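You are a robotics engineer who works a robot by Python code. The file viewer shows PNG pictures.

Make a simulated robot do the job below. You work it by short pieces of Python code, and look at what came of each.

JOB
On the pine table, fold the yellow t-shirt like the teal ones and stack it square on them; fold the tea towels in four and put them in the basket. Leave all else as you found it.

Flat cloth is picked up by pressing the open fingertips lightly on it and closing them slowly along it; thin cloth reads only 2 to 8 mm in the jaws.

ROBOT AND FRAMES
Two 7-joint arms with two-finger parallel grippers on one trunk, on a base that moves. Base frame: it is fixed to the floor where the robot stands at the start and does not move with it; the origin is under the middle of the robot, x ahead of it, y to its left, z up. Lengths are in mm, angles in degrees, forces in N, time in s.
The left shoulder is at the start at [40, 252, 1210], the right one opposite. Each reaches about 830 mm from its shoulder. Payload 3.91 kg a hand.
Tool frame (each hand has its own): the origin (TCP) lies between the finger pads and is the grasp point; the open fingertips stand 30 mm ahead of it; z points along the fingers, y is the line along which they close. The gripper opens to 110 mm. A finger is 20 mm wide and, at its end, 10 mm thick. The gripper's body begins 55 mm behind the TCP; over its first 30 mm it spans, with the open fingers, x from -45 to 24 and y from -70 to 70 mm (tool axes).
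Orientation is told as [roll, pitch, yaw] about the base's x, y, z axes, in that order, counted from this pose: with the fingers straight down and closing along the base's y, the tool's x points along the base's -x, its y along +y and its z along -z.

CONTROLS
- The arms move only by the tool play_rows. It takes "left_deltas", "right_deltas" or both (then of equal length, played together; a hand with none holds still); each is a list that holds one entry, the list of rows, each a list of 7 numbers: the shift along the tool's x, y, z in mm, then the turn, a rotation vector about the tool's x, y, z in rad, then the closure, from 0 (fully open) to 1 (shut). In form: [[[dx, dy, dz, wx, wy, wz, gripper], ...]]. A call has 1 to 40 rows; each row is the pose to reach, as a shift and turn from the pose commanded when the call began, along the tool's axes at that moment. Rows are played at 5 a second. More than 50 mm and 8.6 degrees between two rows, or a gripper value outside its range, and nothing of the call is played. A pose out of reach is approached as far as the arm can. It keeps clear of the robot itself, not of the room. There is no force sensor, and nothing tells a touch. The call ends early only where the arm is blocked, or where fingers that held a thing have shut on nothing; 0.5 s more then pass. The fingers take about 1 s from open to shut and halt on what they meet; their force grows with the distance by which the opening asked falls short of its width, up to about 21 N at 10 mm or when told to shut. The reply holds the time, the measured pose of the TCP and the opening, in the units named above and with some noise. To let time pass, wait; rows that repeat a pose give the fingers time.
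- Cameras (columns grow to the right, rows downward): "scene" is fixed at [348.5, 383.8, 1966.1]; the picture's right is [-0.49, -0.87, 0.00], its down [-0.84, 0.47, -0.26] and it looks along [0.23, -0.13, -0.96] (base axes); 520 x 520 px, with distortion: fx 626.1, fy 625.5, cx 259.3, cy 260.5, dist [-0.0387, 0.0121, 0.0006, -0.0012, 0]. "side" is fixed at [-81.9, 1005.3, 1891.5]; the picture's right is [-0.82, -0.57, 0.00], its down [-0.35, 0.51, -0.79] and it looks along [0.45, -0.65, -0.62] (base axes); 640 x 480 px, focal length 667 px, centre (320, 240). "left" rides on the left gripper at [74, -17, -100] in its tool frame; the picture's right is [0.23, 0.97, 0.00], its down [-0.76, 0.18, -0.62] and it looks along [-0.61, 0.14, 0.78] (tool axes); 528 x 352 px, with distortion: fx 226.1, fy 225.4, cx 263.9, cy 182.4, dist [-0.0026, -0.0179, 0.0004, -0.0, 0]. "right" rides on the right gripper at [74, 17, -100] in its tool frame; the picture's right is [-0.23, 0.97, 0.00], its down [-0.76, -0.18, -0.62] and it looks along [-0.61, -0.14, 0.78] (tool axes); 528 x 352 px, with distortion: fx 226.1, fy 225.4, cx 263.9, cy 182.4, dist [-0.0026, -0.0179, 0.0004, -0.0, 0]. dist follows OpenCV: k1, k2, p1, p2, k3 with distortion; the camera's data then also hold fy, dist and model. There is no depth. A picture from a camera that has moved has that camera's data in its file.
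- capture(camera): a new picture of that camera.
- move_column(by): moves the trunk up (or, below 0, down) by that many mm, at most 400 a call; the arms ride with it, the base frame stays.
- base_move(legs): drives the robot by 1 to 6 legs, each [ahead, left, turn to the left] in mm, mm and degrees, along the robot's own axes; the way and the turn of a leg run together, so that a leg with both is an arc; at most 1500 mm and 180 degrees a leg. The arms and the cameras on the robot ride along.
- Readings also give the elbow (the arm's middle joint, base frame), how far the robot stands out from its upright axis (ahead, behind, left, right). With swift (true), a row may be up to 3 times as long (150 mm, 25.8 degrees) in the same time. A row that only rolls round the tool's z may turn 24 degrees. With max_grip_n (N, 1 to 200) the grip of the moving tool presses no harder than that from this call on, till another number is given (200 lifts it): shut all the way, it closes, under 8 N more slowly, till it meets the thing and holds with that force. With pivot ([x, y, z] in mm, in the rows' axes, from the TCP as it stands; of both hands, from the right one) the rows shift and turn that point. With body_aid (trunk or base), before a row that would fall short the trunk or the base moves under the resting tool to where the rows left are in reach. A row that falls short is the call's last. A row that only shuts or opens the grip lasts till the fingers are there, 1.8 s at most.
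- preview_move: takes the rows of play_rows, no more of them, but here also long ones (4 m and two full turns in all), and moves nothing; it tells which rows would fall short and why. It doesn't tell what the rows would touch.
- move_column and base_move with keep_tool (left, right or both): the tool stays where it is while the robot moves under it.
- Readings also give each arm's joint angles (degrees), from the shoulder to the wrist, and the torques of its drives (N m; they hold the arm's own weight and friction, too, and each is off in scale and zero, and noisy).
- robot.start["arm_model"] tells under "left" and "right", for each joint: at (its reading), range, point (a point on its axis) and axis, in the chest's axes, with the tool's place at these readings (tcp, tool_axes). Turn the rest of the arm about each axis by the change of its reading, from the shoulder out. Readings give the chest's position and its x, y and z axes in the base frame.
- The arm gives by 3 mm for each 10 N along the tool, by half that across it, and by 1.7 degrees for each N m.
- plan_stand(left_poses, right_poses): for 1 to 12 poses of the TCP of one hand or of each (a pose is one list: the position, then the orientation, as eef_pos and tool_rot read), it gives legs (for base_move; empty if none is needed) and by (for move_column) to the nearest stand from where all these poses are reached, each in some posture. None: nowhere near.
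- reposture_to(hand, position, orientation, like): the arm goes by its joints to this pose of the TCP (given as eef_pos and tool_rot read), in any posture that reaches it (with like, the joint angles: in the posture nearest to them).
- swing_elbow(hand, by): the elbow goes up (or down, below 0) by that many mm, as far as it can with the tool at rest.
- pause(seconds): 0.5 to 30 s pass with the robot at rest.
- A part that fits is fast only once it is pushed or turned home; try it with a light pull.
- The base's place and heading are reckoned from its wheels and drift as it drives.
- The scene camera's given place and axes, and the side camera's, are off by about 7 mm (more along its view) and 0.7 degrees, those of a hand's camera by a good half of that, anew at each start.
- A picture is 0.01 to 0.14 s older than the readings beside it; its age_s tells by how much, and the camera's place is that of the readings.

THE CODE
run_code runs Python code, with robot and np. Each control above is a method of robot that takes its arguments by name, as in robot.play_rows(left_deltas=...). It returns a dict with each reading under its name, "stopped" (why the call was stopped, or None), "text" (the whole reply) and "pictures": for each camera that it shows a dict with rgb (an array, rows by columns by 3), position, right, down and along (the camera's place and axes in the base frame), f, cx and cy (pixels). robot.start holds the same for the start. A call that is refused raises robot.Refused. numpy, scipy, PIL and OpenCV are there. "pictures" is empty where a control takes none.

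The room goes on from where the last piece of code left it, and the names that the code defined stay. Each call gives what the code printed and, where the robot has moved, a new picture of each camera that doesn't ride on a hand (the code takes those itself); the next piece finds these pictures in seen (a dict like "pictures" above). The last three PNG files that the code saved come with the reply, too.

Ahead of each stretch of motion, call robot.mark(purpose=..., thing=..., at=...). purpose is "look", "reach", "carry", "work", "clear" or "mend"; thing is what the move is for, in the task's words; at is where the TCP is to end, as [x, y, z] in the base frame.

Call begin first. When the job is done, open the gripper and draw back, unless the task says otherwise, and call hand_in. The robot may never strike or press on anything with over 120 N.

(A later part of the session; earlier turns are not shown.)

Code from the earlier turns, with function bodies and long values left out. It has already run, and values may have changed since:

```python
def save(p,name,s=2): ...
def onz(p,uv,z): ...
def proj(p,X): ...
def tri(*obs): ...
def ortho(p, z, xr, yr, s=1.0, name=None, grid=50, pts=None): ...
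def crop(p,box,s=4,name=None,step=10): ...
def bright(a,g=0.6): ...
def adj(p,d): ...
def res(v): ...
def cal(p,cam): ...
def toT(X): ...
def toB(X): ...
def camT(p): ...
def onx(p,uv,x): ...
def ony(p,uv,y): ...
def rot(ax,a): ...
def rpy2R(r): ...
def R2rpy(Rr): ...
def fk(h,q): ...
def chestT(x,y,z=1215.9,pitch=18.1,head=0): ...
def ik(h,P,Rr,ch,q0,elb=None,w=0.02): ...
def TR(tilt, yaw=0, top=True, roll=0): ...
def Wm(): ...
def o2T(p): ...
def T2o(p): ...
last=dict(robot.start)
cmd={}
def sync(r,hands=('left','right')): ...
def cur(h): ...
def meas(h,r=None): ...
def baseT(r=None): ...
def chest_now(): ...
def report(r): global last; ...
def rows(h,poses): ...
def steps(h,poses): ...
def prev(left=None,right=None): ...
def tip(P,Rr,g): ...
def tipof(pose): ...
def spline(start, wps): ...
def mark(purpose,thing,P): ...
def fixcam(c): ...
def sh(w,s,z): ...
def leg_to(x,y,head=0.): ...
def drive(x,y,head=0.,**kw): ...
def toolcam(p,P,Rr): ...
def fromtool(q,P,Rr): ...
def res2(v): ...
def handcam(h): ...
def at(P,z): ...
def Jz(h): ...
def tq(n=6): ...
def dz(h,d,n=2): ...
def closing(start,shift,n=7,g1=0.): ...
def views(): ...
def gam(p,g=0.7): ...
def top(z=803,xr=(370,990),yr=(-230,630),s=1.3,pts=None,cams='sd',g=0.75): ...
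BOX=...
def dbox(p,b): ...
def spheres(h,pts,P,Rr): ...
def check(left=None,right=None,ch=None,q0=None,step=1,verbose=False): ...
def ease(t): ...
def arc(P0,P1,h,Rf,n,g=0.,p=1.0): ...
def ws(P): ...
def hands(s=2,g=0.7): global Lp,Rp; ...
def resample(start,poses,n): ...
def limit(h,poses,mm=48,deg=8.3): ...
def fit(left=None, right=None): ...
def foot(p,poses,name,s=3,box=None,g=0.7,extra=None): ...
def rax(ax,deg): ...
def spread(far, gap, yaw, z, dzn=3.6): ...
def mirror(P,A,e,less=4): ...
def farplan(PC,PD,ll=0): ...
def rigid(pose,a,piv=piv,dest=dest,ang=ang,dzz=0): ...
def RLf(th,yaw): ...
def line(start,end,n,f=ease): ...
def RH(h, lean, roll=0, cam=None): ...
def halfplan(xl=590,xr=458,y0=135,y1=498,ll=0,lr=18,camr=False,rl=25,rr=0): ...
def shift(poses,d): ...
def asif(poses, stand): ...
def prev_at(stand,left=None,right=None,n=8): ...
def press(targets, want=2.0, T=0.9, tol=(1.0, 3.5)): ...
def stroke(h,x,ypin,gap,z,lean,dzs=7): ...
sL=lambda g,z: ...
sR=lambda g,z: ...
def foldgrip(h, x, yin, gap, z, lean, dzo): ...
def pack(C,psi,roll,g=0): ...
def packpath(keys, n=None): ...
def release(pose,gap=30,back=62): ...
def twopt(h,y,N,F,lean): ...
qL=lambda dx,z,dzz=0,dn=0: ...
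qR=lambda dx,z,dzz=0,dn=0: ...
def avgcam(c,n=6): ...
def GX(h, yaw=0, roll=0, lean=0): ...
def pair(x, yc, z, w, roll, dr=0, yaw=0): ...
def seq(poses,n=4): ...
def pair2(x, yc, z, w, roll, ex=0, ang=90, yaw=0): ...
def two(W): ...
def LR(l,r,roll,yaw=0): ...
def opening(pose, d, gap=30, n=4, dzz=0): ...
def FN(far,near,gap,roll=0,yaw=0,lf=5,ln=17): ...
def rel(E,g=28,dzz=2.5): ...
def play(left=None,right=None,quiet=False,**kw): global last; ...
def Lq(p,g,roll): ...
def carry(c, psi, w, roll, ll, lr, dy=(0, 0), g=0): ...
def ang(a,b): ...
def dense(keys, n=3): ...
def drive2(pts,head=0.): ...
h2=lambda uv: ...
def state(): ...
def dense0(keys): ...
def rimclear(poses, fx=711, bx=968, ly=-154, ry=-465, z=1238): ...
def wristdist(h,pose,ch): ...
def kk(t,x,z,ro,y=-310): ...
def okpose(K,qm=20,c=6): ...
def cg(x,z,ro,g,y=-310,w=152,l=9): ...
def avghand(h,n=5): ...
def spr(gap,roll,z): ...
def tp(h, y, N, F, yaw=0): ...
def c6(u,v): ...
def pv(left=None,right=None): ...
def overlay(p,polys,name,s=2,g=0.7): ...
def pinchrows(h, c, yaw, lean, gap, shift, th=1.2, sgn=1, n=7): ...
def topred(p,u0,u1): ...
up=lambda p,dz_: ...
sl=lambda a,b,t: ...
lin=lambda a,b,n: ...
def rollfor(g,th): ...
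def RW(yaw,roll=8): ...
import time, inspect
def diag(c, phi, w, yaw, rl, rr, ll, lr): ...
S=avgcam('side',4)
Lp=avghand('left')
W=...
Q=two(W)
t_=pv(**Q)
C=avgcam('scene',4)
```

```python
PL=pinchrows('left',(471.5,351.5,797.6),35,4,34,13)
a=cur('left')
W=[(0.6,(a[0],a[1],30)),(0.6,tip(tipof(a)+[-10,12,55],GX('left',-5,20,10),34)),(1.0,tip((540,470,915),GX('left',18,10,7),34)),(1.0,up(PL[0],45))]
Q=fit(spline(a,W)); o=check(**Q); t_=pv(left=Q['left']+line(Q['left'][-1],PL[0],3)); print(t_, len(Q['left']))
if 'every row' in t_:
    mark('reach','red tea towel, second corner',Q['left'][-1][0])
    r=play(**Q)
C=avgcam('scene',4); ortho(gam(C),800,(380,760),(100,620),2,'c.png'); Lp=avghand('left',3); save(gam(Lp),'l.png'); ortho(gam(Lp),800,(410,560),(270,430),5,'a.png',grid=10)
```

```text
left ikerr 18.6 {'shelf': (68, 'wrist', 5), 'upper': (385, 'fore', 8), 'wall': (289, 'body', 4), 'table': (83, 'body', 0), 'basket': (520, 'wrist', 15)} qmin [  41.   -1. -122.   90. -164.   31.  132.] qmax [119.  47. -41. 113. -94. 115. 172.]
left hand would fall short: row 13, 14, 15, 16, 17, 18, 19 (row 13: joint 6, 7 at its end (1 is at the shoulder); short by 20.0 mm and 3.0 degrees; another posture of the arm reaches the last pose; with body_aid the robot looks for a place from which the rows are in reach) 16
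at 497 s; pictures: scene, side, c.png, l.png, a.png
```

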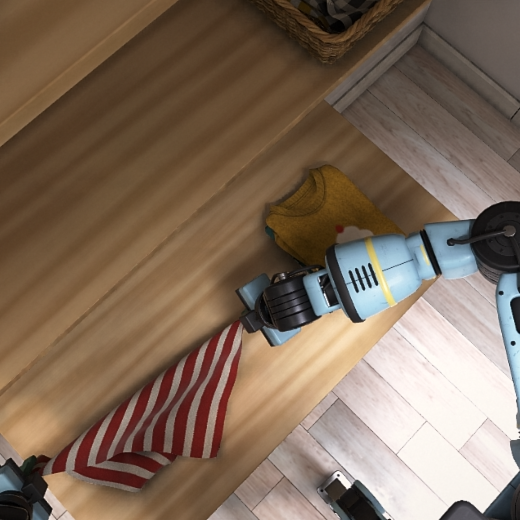

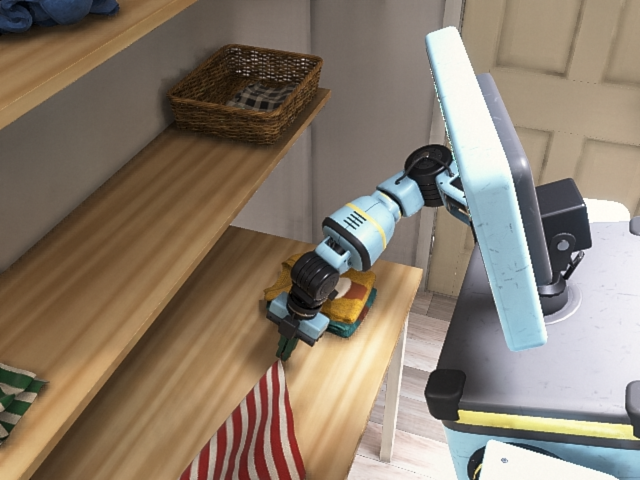

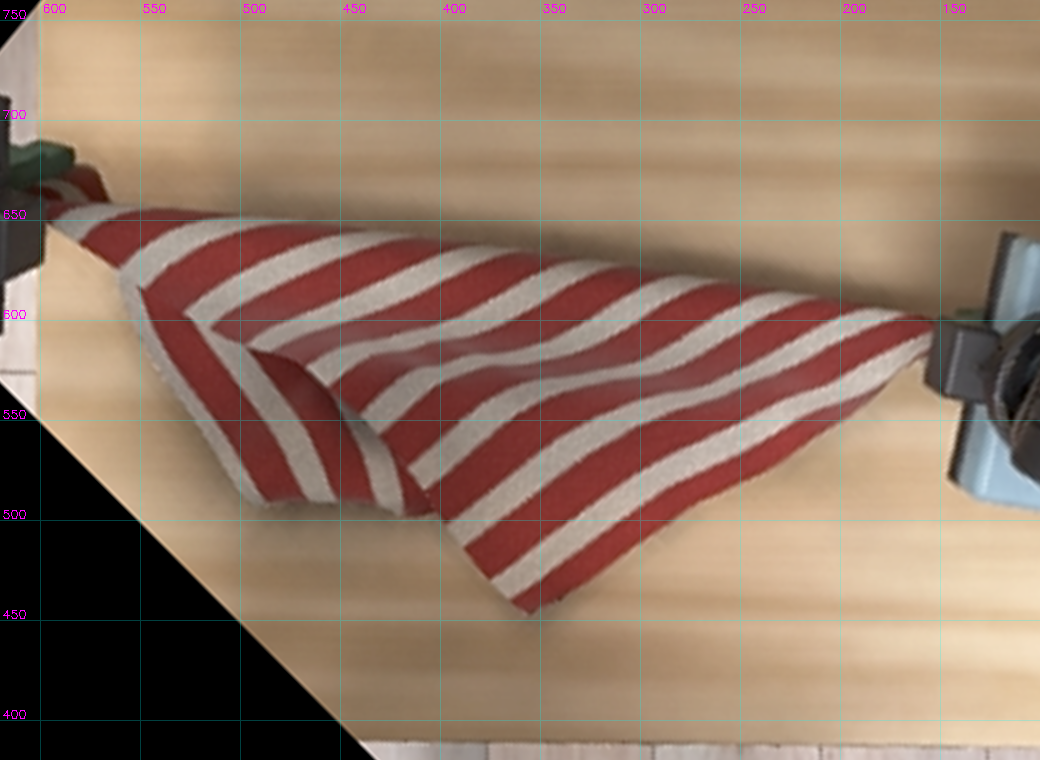

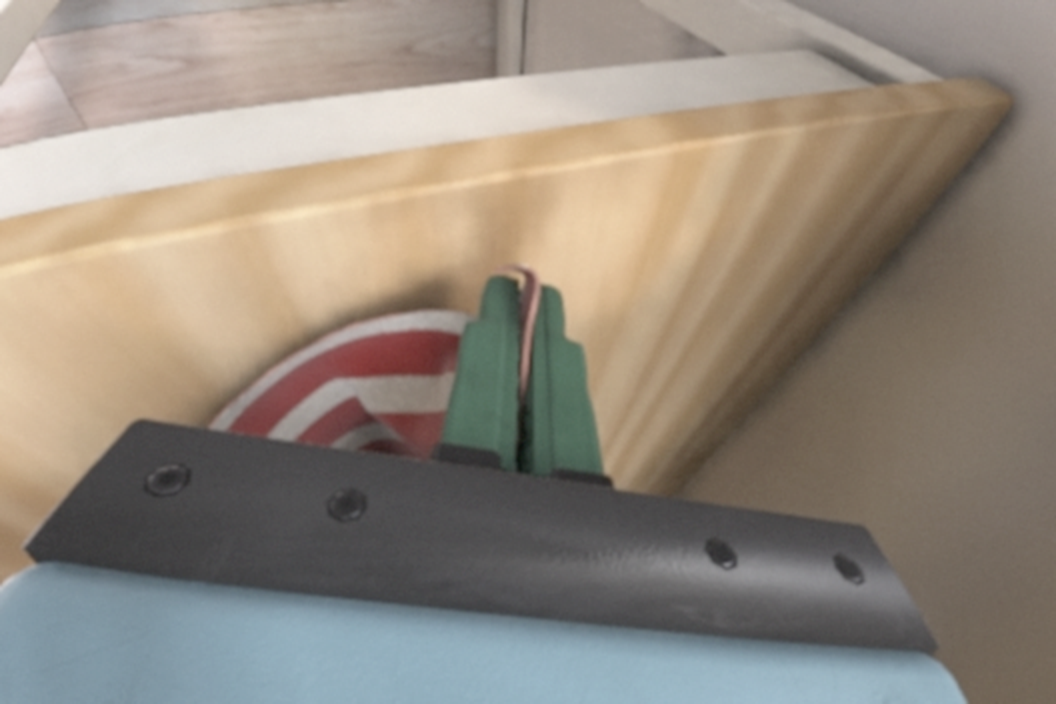

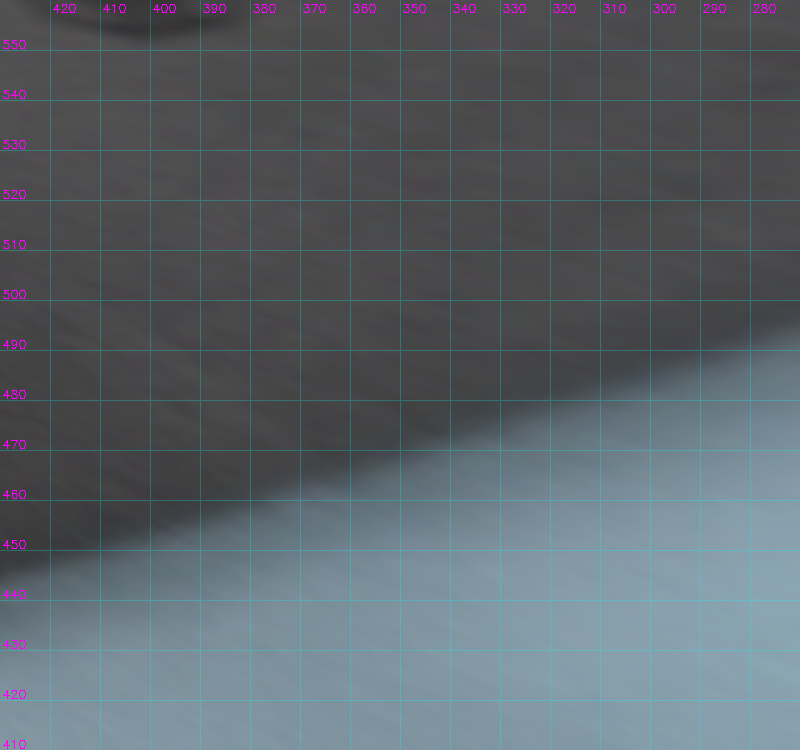

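```python
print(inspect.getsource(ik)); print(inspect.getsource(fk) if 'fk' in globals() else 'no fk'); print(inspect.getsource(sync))
print([j['range'] for j in robot.start['arm_model']['left']['joints']] if isinstance(robot.start['arm_model']['left'],dict) and 'joints' in robot.start['arm_model']['left'] else robot.start['arm_model']['left'])
ch=chest_now(); H=up(PL[0],75)
for q0 in ([102,30,-110,110,70,-60,-10],[95,15,-115,105,60,-65,0],[110,20,-125,105,50,-50,0]):
    q,e,pts=ik('left',H[0],H[1],ch,np.array(q0,float)); print(q.round(),e,pts[3].round())
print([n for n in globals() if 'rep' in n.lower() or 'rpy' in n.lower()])
```

```text
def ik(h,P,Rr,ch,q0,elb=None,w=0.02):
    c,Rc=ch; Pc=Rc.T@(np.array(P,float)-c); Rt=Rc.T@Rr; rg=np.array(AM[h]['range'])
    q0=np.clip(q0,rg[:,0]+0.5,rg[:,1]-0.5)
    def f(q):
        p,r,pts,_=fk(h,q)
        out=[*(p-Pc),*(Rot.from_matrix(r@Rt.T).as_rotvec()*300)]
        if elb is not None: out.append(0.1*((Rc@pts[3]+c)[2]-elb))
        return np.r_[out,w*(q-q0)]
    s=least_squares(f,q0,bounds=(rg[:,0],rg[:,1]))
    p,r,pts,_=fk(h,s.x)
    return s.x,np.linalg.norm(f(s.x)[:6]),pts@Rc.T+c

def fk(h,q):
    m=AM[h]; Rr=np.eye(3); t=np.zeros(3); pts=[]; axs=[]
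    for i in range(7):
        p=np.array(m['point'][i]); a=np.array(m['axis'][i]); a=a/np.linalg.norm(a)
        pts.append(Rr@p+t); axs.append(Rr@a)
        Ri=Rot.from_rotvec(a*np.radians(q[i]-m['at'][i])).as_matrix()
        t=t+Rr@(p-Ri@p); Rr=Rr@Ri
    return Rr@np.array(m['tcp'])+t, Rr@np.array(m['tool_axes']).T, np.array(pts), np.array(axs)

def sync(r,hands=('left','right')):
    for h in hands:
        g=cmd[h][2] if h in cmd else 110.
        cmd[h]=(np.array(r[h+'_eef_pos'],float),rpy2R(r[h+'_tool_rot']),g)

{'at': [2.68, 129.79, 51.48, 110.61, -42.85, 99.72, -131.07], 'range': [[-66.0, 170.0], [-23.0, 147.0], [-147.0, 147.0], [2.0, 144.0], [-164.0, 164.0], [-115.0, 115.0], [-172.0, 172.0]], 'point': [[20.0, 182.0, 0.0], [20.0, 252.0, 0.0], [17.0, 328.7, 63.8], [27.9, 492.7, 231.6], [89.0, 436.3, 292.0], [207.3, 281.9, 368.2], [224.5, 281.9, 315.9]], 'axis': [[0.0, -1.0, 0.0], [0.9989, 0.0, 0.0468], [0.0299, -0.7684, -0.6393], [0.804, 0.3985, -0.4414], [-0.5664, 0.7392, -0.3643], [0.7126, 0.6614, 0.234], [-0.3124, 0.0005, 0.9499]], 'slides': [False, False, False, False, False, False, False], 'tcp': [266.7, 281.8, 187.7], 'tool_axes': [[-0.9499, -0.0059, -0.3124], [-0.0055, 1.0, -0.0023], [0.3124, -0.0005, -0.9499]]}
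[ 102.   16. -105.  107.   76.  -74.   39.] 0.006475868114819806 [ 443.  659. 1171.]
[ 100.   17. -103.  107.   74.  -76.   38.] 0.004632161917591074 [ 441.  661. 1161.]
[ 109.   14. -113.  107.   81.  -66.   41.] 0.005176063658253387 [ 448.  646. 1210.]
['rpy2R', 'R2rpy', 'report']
at 497 s; pictures: none, as the robot has not moved
```

```python
def jpath(h,qa,qb,n=16):
    c,Rc=chest_now(); out=[]
    for t in np.linspace(0,1,n+1):
        q=qa+(qb-qa)*t; p,r_,pts,_=fk(h,q); P=Rc@p+c; Rr=Rc@r_; S_=spheres(h,pts@Rc.T+c,P,Rr)
        d={bn:round(min(dbox(cc,b)-rad for cc,rad,nm in S_)) for bn,b in BOX.items() if bn in('shelf','table')}
        print(round(t,2),(P+30*Rr[:,2]).round(),Rr[:,2].round(2),d)
a=cur('left')
Qr=fit(spline(a,[(0.6,(a[0],a[1],30)),(1.0,tip(tipof(a)+[-45,8,75],GX('left',-5,20,12),34))]))
o=check(**Qr); qa=o['qleft']; print(qa.round())
H=up(PL[0],70); qb,e,_=ik('left',H[0],H[1],ch,np.array([106,16,-110,107,78,-70,40.]))
jpath('left',qa,qb)
```

```text
left ikerr 0.0 {'shelf': (85, 'body', 7), 'upper': (404, 'fore', 7), 'wall': (291, 'body', 0), 'table': (83, 'body', 0), 'basket': (734, 'body', 7)} qmin [ 107.   45. -122.   90. -103.   31.  133.] qmax [ 118.   53. -121.  103.  -96.   44.  136.]
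[ 118.   53. -121.  103.  -96.   44.  136.]
0.0 [616. 597. 912.] [ 0.32 -0.24 -0.92] {'shelf': 85, 'table': 167}
0.06 [607. 540. 921.] [ 0.27 -0.41 -0.87] {'shelf': 85, 'table': 172}
0.12 [600. 487. 937.] [ 0.24 -0.57 -0.79] {'shelf': 81, 'table': 168}
0.19 [598. 442. 957.] [ 0.23 -0.69 -0.69] {'shelf': 76, 'table': 163}
0.25 [600. 404. 978.] [ 0.25 -0.77 -0.58] {'shelf': 70, 'table': 162}
0.31 [607. 374. 997.] [ 0.29 -0.82 -0.49] {'shelf': 64, 'table': 162}
0.38 [ 617.  352. 1011.] [ 0.36 -0.84 -0.41] {'shelf': 59, 'table': 163}
0.44 [ 628.  336. 1019.] [ 0.43 -0.83 -0.37] {'shelf': 56, 'table': 163}
0.5 [ 638.  325. 1018.] [ 0.5  -0.79 -0.36] {'shelf': 56, 'table': 161}
0.56 [ 646.  320. 1009.] [ 0.56 -0.73 -0.39] {'shelf': 61, 'table': 157}
0.62 [647. 318. 992.] [ 0.6  -0.66 -0.46] {'shelf': 70, 'table': 152}
0.69 [641. 319. 970.] [ 0.6  -0.57 -0.56] {'shelf': 85, 'table': 147}
0.75 [625. 322. 944.] [ 0.57 -0.48 -0.67] {'shelf': 103, 'table': 143}
0.81 [599. 326. 917.] [ 0.5  -0.38 -0.78] {'shelf': 125, 'table': 142}
0.88 [564. 333. 894.] [ 0.38 -0.27 -0.88] {'shelf': 150, 'table': 145}
0.94 [521. 341. 876.] [ 0.23 -0.16 -0.96] {'shelf': 176, 'table': 148}
1.0 [471. 351. 868.] [ 0.06 -0.04 -1.  ] {'shelf': 185, 'table': 144}
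at 497 s; pictures: none, as the robot has not moved
```

```python
mark('clear','red tea towel, far corner',Qr['left'][-1][0])
r=play(**Qr)
def repose(h,pose,like):
    global last
    r=robot.reposture_to(hand=h,position=[float(x) for x in T2o(pose[0])],orientation=[float(x) for x in R2rpy(Wm().T@pose[1])],like=[float(x) for x in like])
    last=r; cmd[h]=(T2o(pose[0]),Wm().T@pose[1],cmd[h][2]); report(r); return r
C=avgcam('scene',3); ortho(gam(C),800,(380,760),(100,620),2,'c.png')
```

```text
t 499.4 stopped None base [ 78.8 343.1   0. ] chest z 1219.8
  left tip [615.8 597.  912.7] err [-0.5 -0.5  0.5] ang 0.5 gap 32.6 elb [ 340.  843. 1238.] q [ 118   53 -121  104  -97   44  137] tq [14.72, -2.0, 7.2, -0.51, -0.03, -0.25, 0.06]
  right tip [582.1 147.  853.3] err [-0.8  0.5  0.5] ang 0.2 gap 3.1 elb [ 367. -128. 1178.] q [ 102   46 -109  106   68  -54  -13] tq [14.8, 1.28, 9.22, 1.81, -0.14, 0.04, -0.29]
at 499 s; pictures: scene, side, c.png
```

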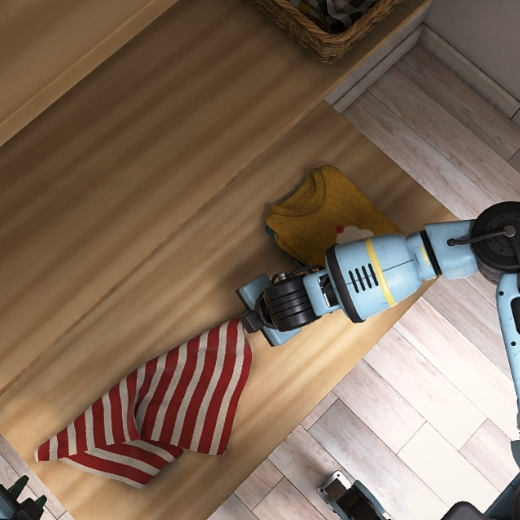

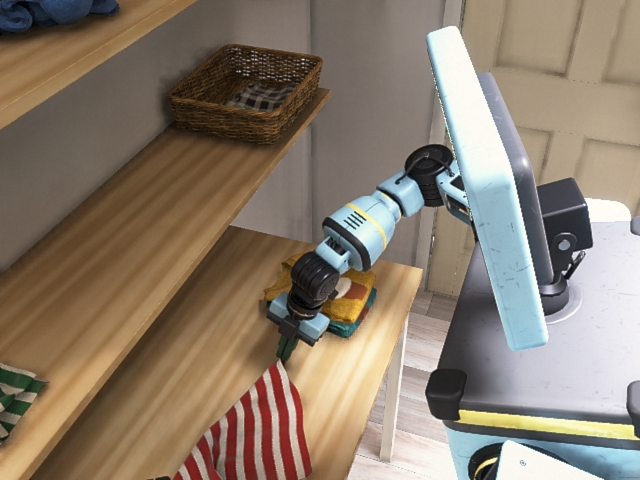

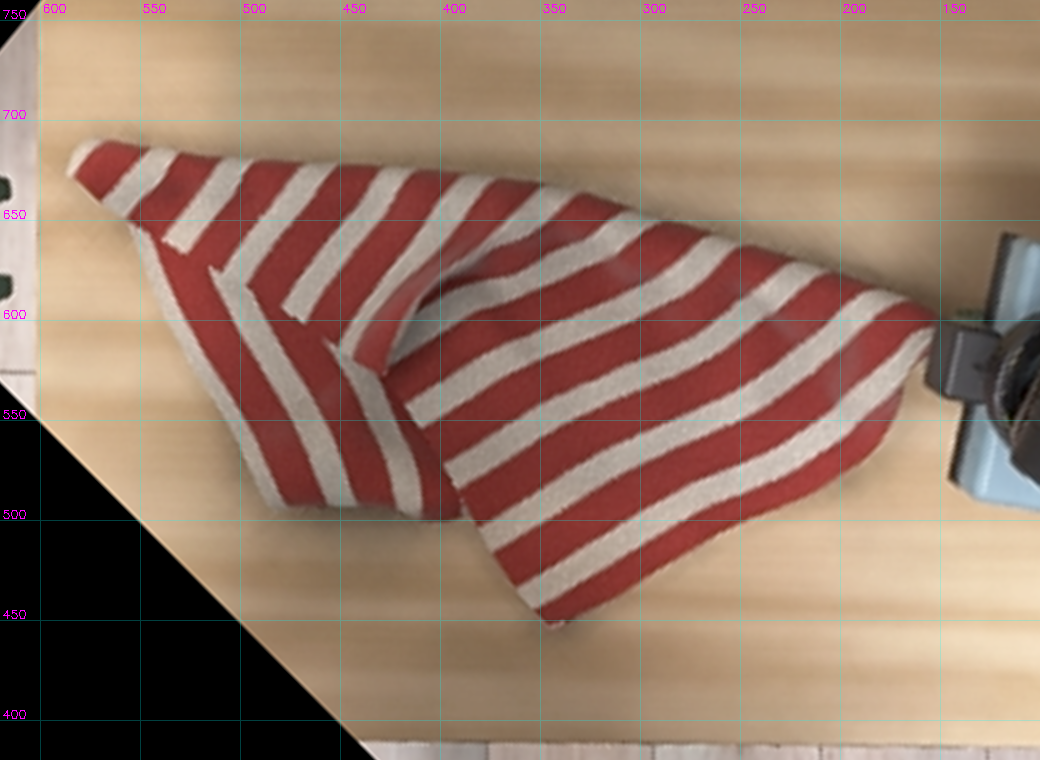

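```python
PL=pinchrows('left',(464.4,338.9,797.4),33,4,34,13)
H=up(PL[0],62); qb,e,_=ik('left',H[0],H[1],chest_now(),np.array([106,16,-110,107,78,-70,40.])); print(qb.round(),e)
mark('reach','red tea towel, second corner',PL[0][0])
r=repose('left',H,qb)
Lp=avghand('left',3); save(gam(Lp),'l.png'); ortho(gam(Lp),800,(410,560),(270,430),5,'a.png',grid=10)
```

```text
[ 104.   12. -110.  105.   77.  -69.   39.] 0.00044335593385312123
t 504.5 stopped None base [ 78.9 343.    0. ] chest z 1218.8
  left tip [464.5 338.5 859.2] err [ 0.  -0.3 -0.2] ang 0.3 gap 32.6 elb [ 446.  642. 1175.] q [ 103   13 -108  105   76  -70   39] tq [16.2, 0.0, 7.21, 1.38, -0.01, 0.02, 0.15]
  right tip [582.2 146.7 853.2] err [-0.6  0.2  0.4] ang 0.3 gap 3.1 elb [ 367. -128. 1177.] q [ 102   46 -109  106   68  -54  -13] tq [14.46, 0.59, 9.27, 1.85, -0.16, 0.07, -0.3]
at 505 s; pictures: scene, side, l.png, a.png
```

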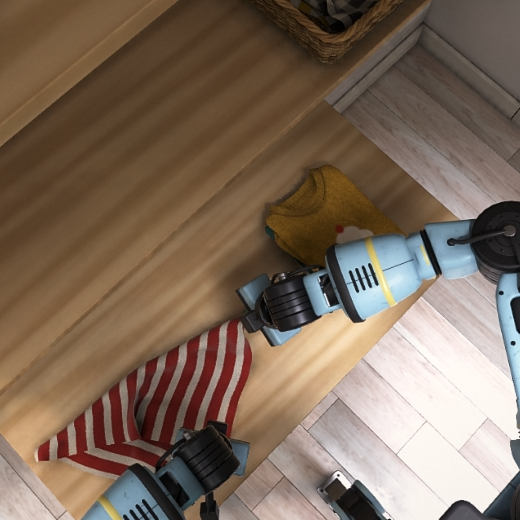

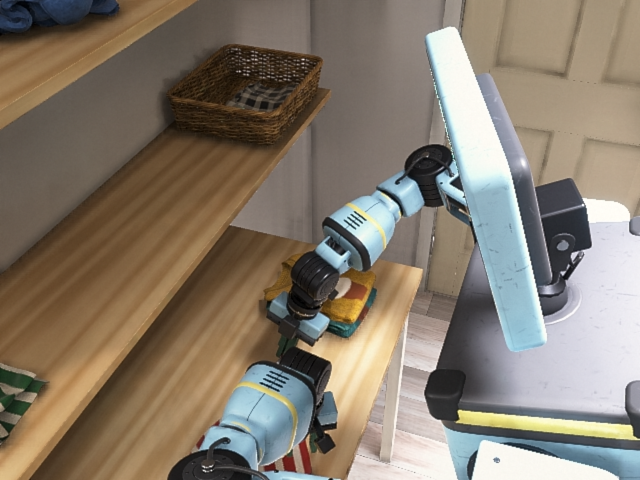

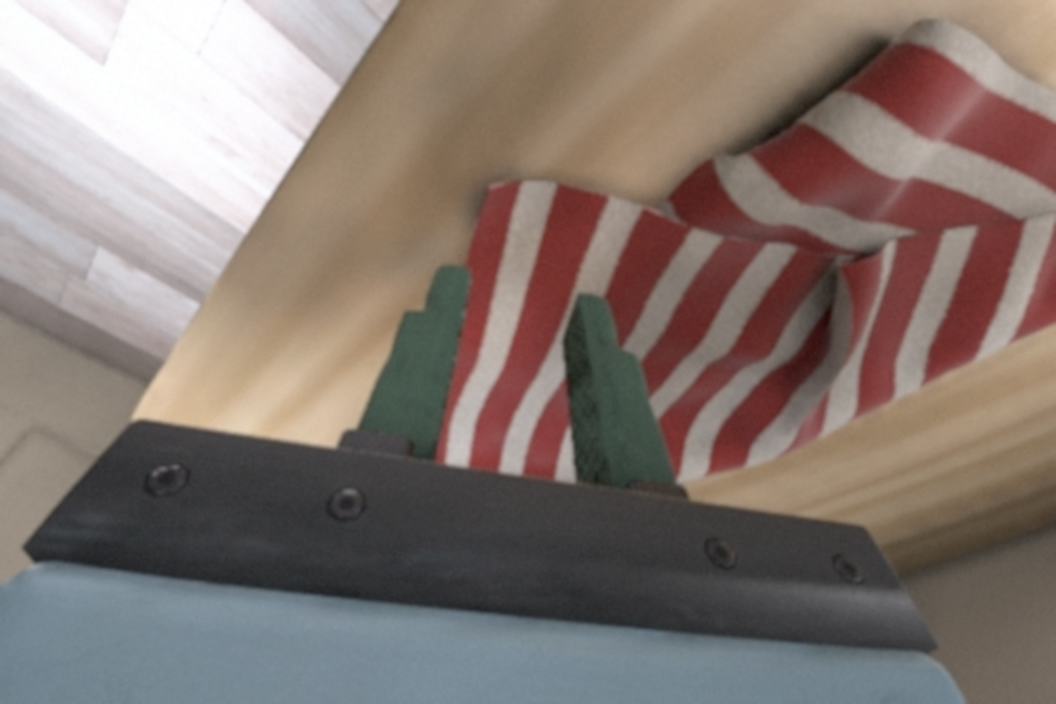

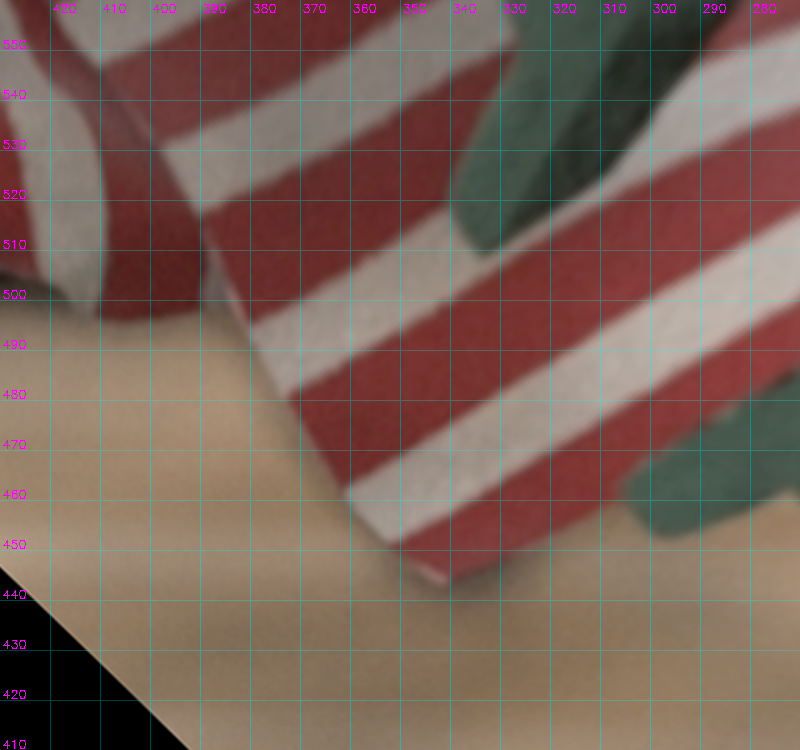

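```python
PL=pinchrows('left',(458.3,339,797.4),30,4,34,13)
Q=fit(spline(cur('left'),[(0.6,up(PL[0],18)),(0.6,PL[0])]))
r=play(**Q)
Lp=avghand('left',3); crop(gam(Lp),(190,90,350,230),6,'a.png')
```

```text
t 506.2 stopped None base [ 78.8 343.    0. ] chest z 1218.9
  left tip [458.5 338.2 800.7] err [ 0.2 -0.8  3.3] ang 0.1 gap 32.6 elb [ 441.  633. 1138.] q [  96   12 -112  101   70  -67   36] tq [13.48, -1.27, 4.59, 0.76, -0.14, 0.29, 0.12]
  right tip [581.9 146.7 853. ] err [-0.9  0.2  0.2] ang 0.3 gap 3.1 elb [ 367. -128. 1177.] q [ 102   46 -109  106   68  -54  -13] tq [14.47, 0.59, 9.27, 1.84, -0.14, 0.07, -0.3]
at 506 s; pictures: scene, side, a.png
```

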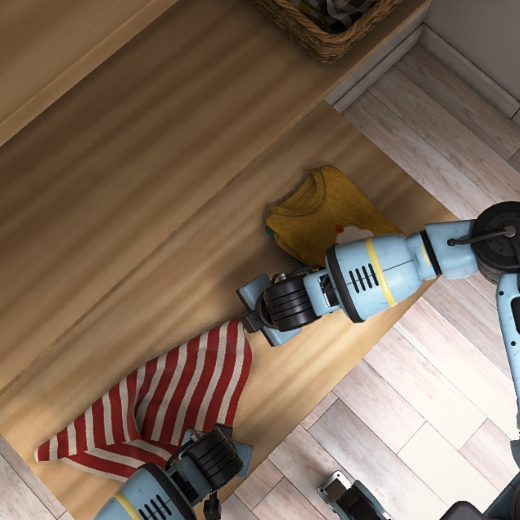

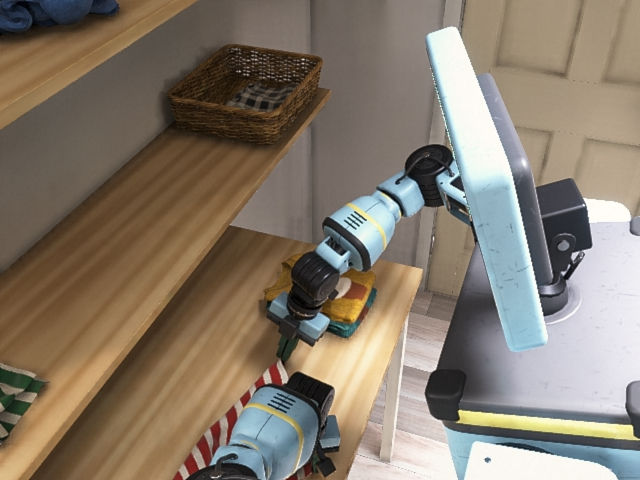

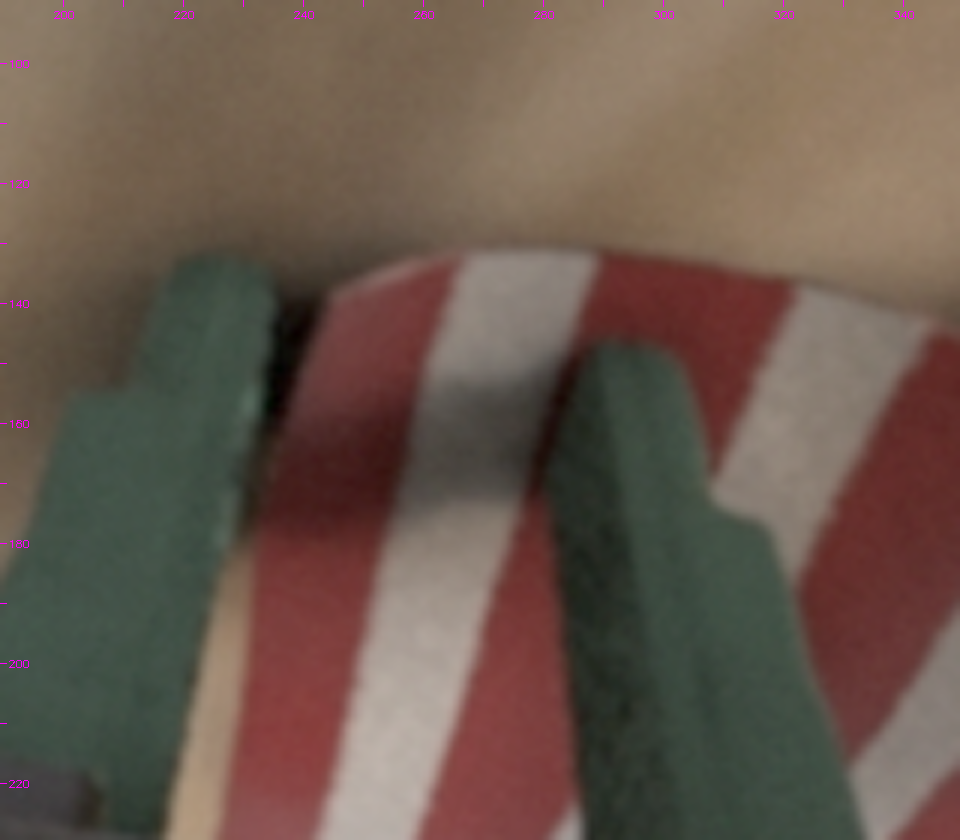

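```python
mark('reach','red tea towel, second corner',PL[-1][0])
r=play(left=PL[1:]+[PL[-1]])
W=[(1.0,(tip((486,385,900),GX('left',22,8,5),0),tip((560,165,925),GX('right',5,11,7),0))),(1.2,pair2(535,325,1130,248,10,yaw=8)),(1.4,pair2(520,374,1318,258,10))]
Q=two(W); o=check(**Q); t_=pv(**Q); print(t_,[round(np.linalg.norm(tipof(a)-tipof(b))) for a,b in zip(Q['left'],Q['right'])])
Lp=avghand('left',3); crop(gam(Lp),(190,90,350,230),6,'a.png')
```

```text
t 507.9 stopped None base [ 78.8 343.    0. ] chest z 1218.7
  left tip [469.  343.  801.1] err [-0.5 -2.4  3.7] ang 0.3 gap 2.0 elb [ 442.  632. 1141.] q [  97   11 -113  101   68  -68   37] tq [12.97, 1.09, 3.46, 0.39, -0.21, -0.18, 0.06]
  right tip [581.8 146.9 853.3] err [-1.1  0.3  0.5] ang 0.3 gap 3.1 elb [ 367. -128. 1177.] q [ 102   46 -109  106   68  -54  -13] tq [14.71, 1.08, 9.29, 1.98, -0.17, 0.07, -0.29]
left ikerr 0.0 {'shelf': (125, 'body', 8), 'upper': (160, 'body', 17), 'wall': (400, 'body', 17), 'table': (77, 'body', 0), 'basket': (520, 'wrist', 0)} qmin [  98.   12. -113.   90.   68. -110.  -26.] qmax [144.  33. -84. 115. 114. -68.  37.]
right ikerr 0.0 {'shelf': (82, 'body', 7), 'upper': (160, 'body', 17), 'wall': (349, 'body', 0), 'table': (120, 'body', 0), 'basket': (232, 'fore', 0)} qmin [ 102.   23. -109.   85.   69. -105.  -29.] qmax [148.  46. -88. 112. 117. -54. -15.]
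arm-arm (122, 'body', 'body', 0)
every row is in reach [235, 233, 232, 232, 233, 235, 237, 240, 242, 245, 248, 250, 252, 254, 255, 257, 258, 258]
at 508 s; pictures: scene, side, a.png
```

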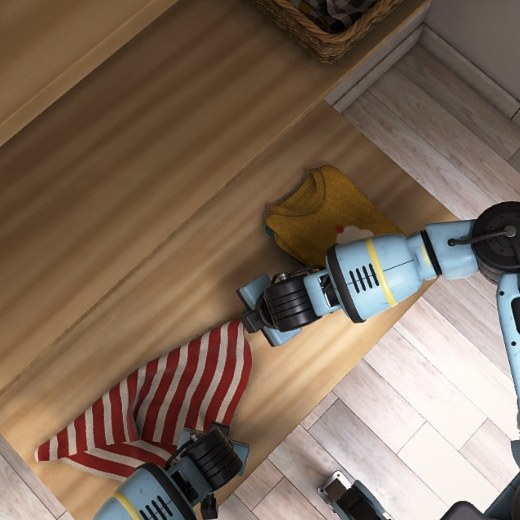

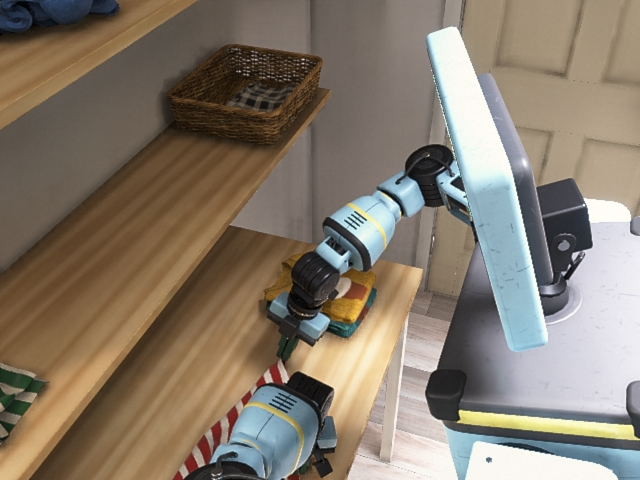

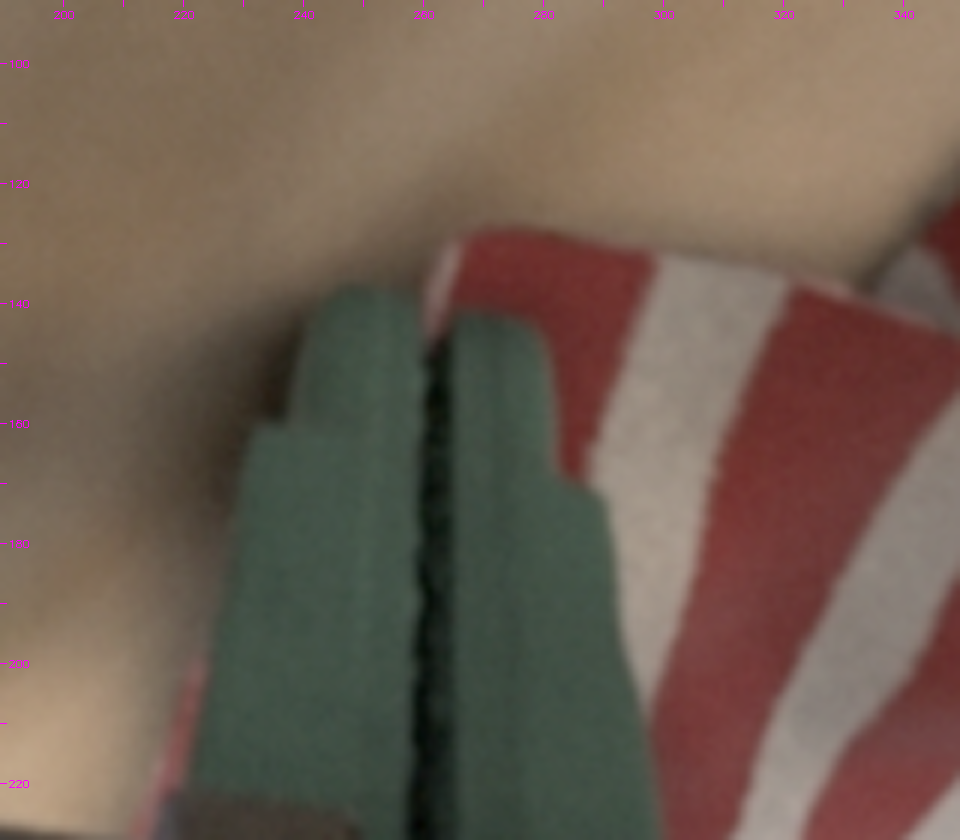

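```python
mark('carry','red tea towel: lift by the short edge',Q['left'][-1][0])
Q1=two([(1.0,(tip((480,372,868),GX('left',24,8,5),0),tip((566,160,895),GX('right',2,12,8),0)))])
r=play(**Q1)
Lp=avghand('left',3); crop(gam(Lp),(190,90,350,230),6,'a.png'); S=avgcam('side',3); save(gam(S),'s.png',2)
```

```text
t 509.3 stopped None base [ 78.9 343.    0. ] chest z 1219.2
  left tip [480.4 372.2 868.6] err [0.4 0.2 0.6] ang 0.1 gap 2.0 elb [ 443.  668. 1191.] q [ 105   18 -111  111   70  -71   32] tq [15.9, -0.15, 7.02, 0.87, -0.08, 0.05, 0.06]
  right tip [565.2 160.5 895. ] err [-0.9  0.5 -0.1] ang 0.3 gap 3.1 elb [ 371. -125. 1202.] q [ 107   45 -108  110   75  -60  -24] tq [15.07, -0.18, 9.61, 1.47, -0.12, 0.01, -0.27]
at 509 s; pictures: scene, side, a.png, s.png
```

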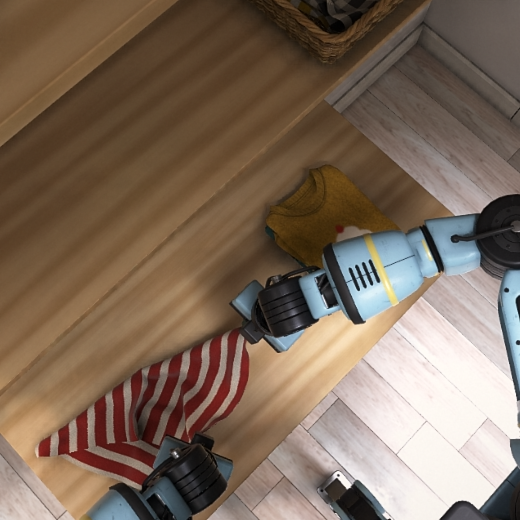

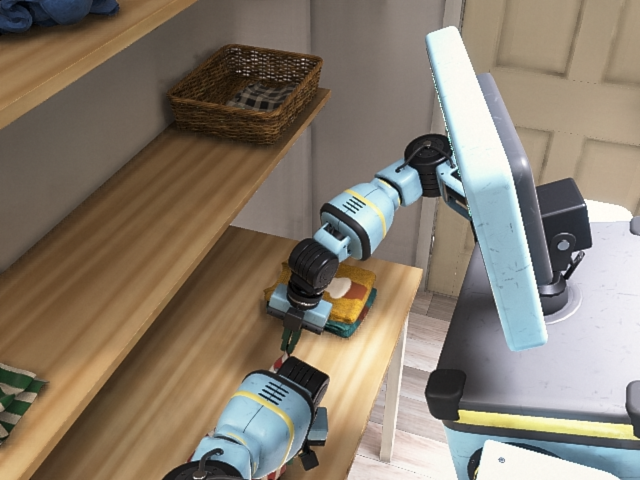

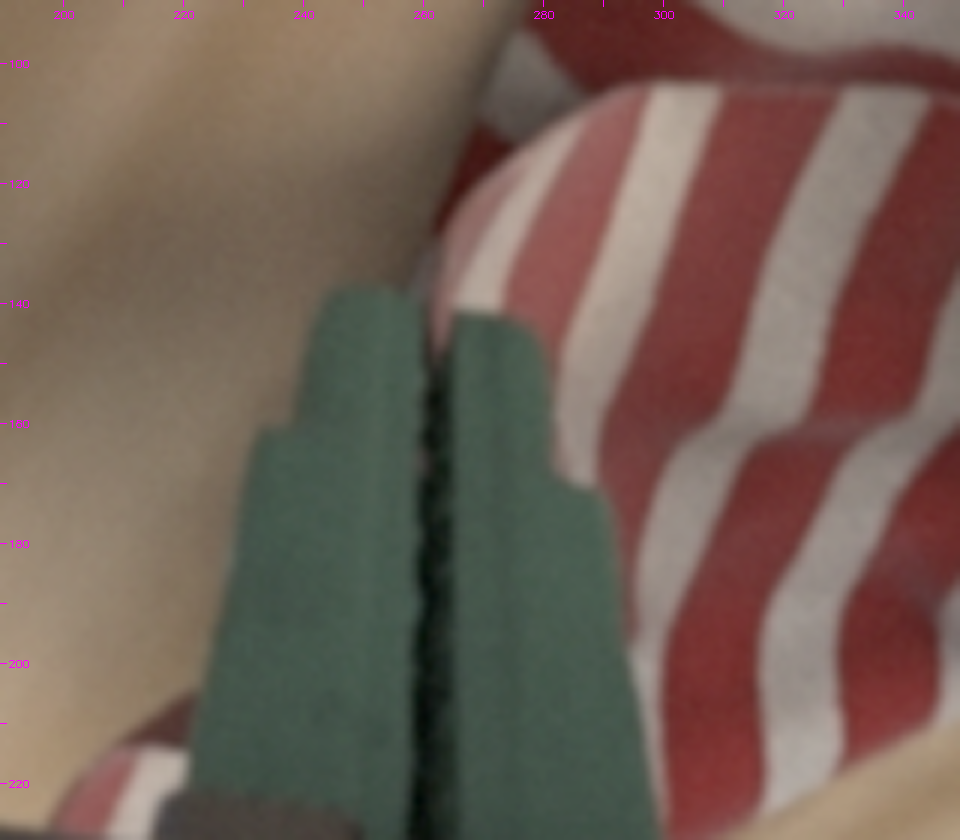

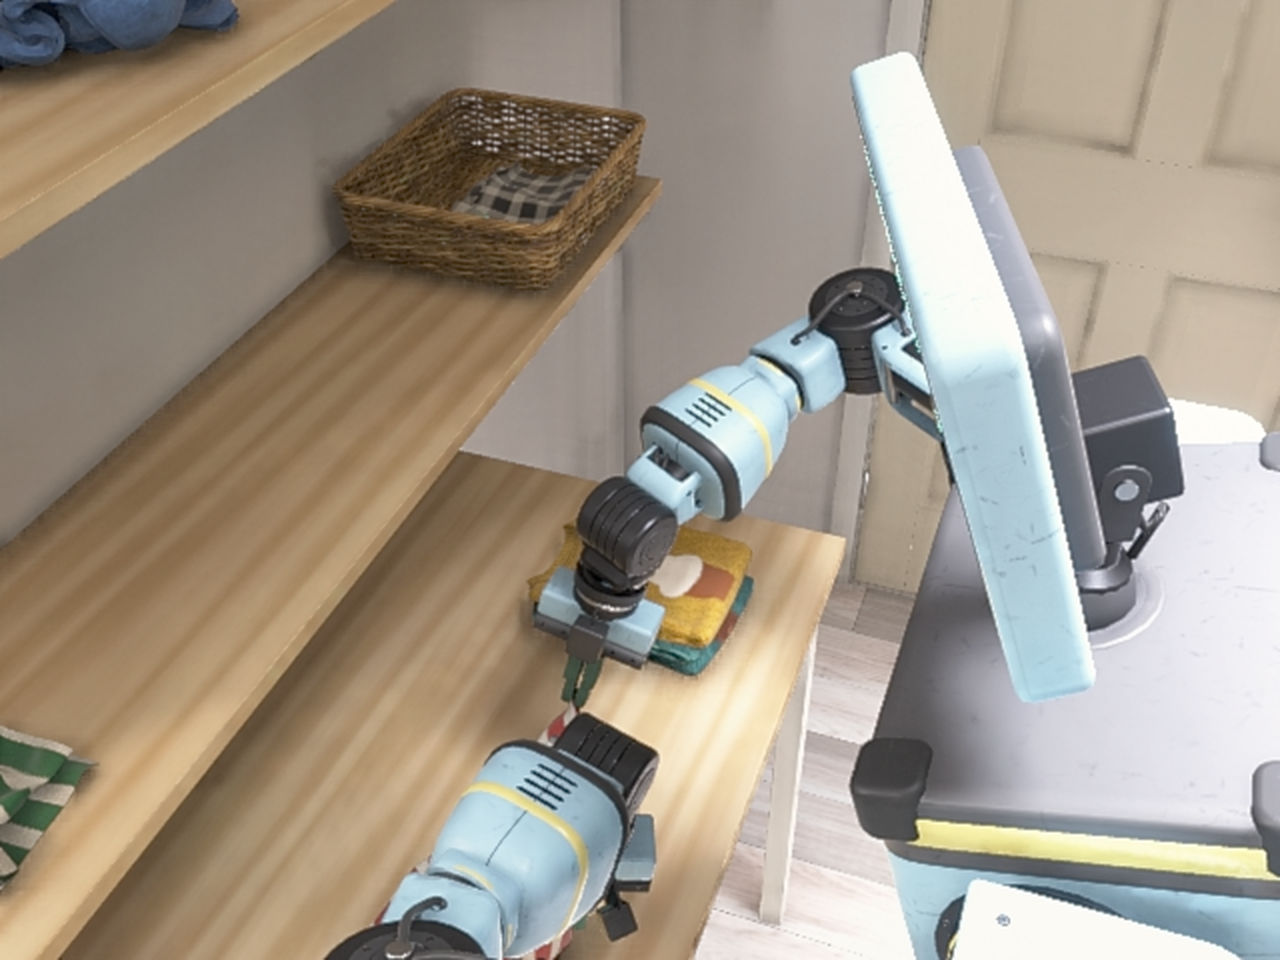

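```python
W=[(1.4,pair2(530,320,1100,250,10,yaw=8)),(1.4,pair2(520,374,1318,262,10))]
Q=two(W); t_=pv(**Q); print(t_,[round(np.linalg.norm(tipof(a)-tipof(b))) for a,b in zip(Q['left'],Q['right'])])
r=play(**Q)
S=avgcam('side',3); save(gam(S),'s.png',2); hands()
```

```text
every row is in reach [231, 232, 235, 238, 242, 246, 250, 253, 255, 257, 259, 261, 262, 262]
t 512.7 stopped None base [ 78.9 343.    0. ] chest z 1218.8
  left tip [ 520.2  504.5 1318.5] err [ 0.2 -0.4  0.5] ang 0.3 gap 2.0 elb [ 342.  748. 1407.] q [ 148   33  -89   90  117 -107  -28] tq [13.42, -1.68, 5.37, -3.07, -0.36, -0.08, 0.1]
  right tip [ 518.4  243.  1319.1] err [-1.6 -0.1  1.1] ang 0.4 gap 3.1 elb [ 359.  -15. 1417.] q [ 148   24  -88   86  117 -105  -24] tq [12.83, 0.49, 7.27, -3.3, -0.34, -0.29, -0.35]
at 515 s; pictures: scene, side, s.png, l.png, r.png
```

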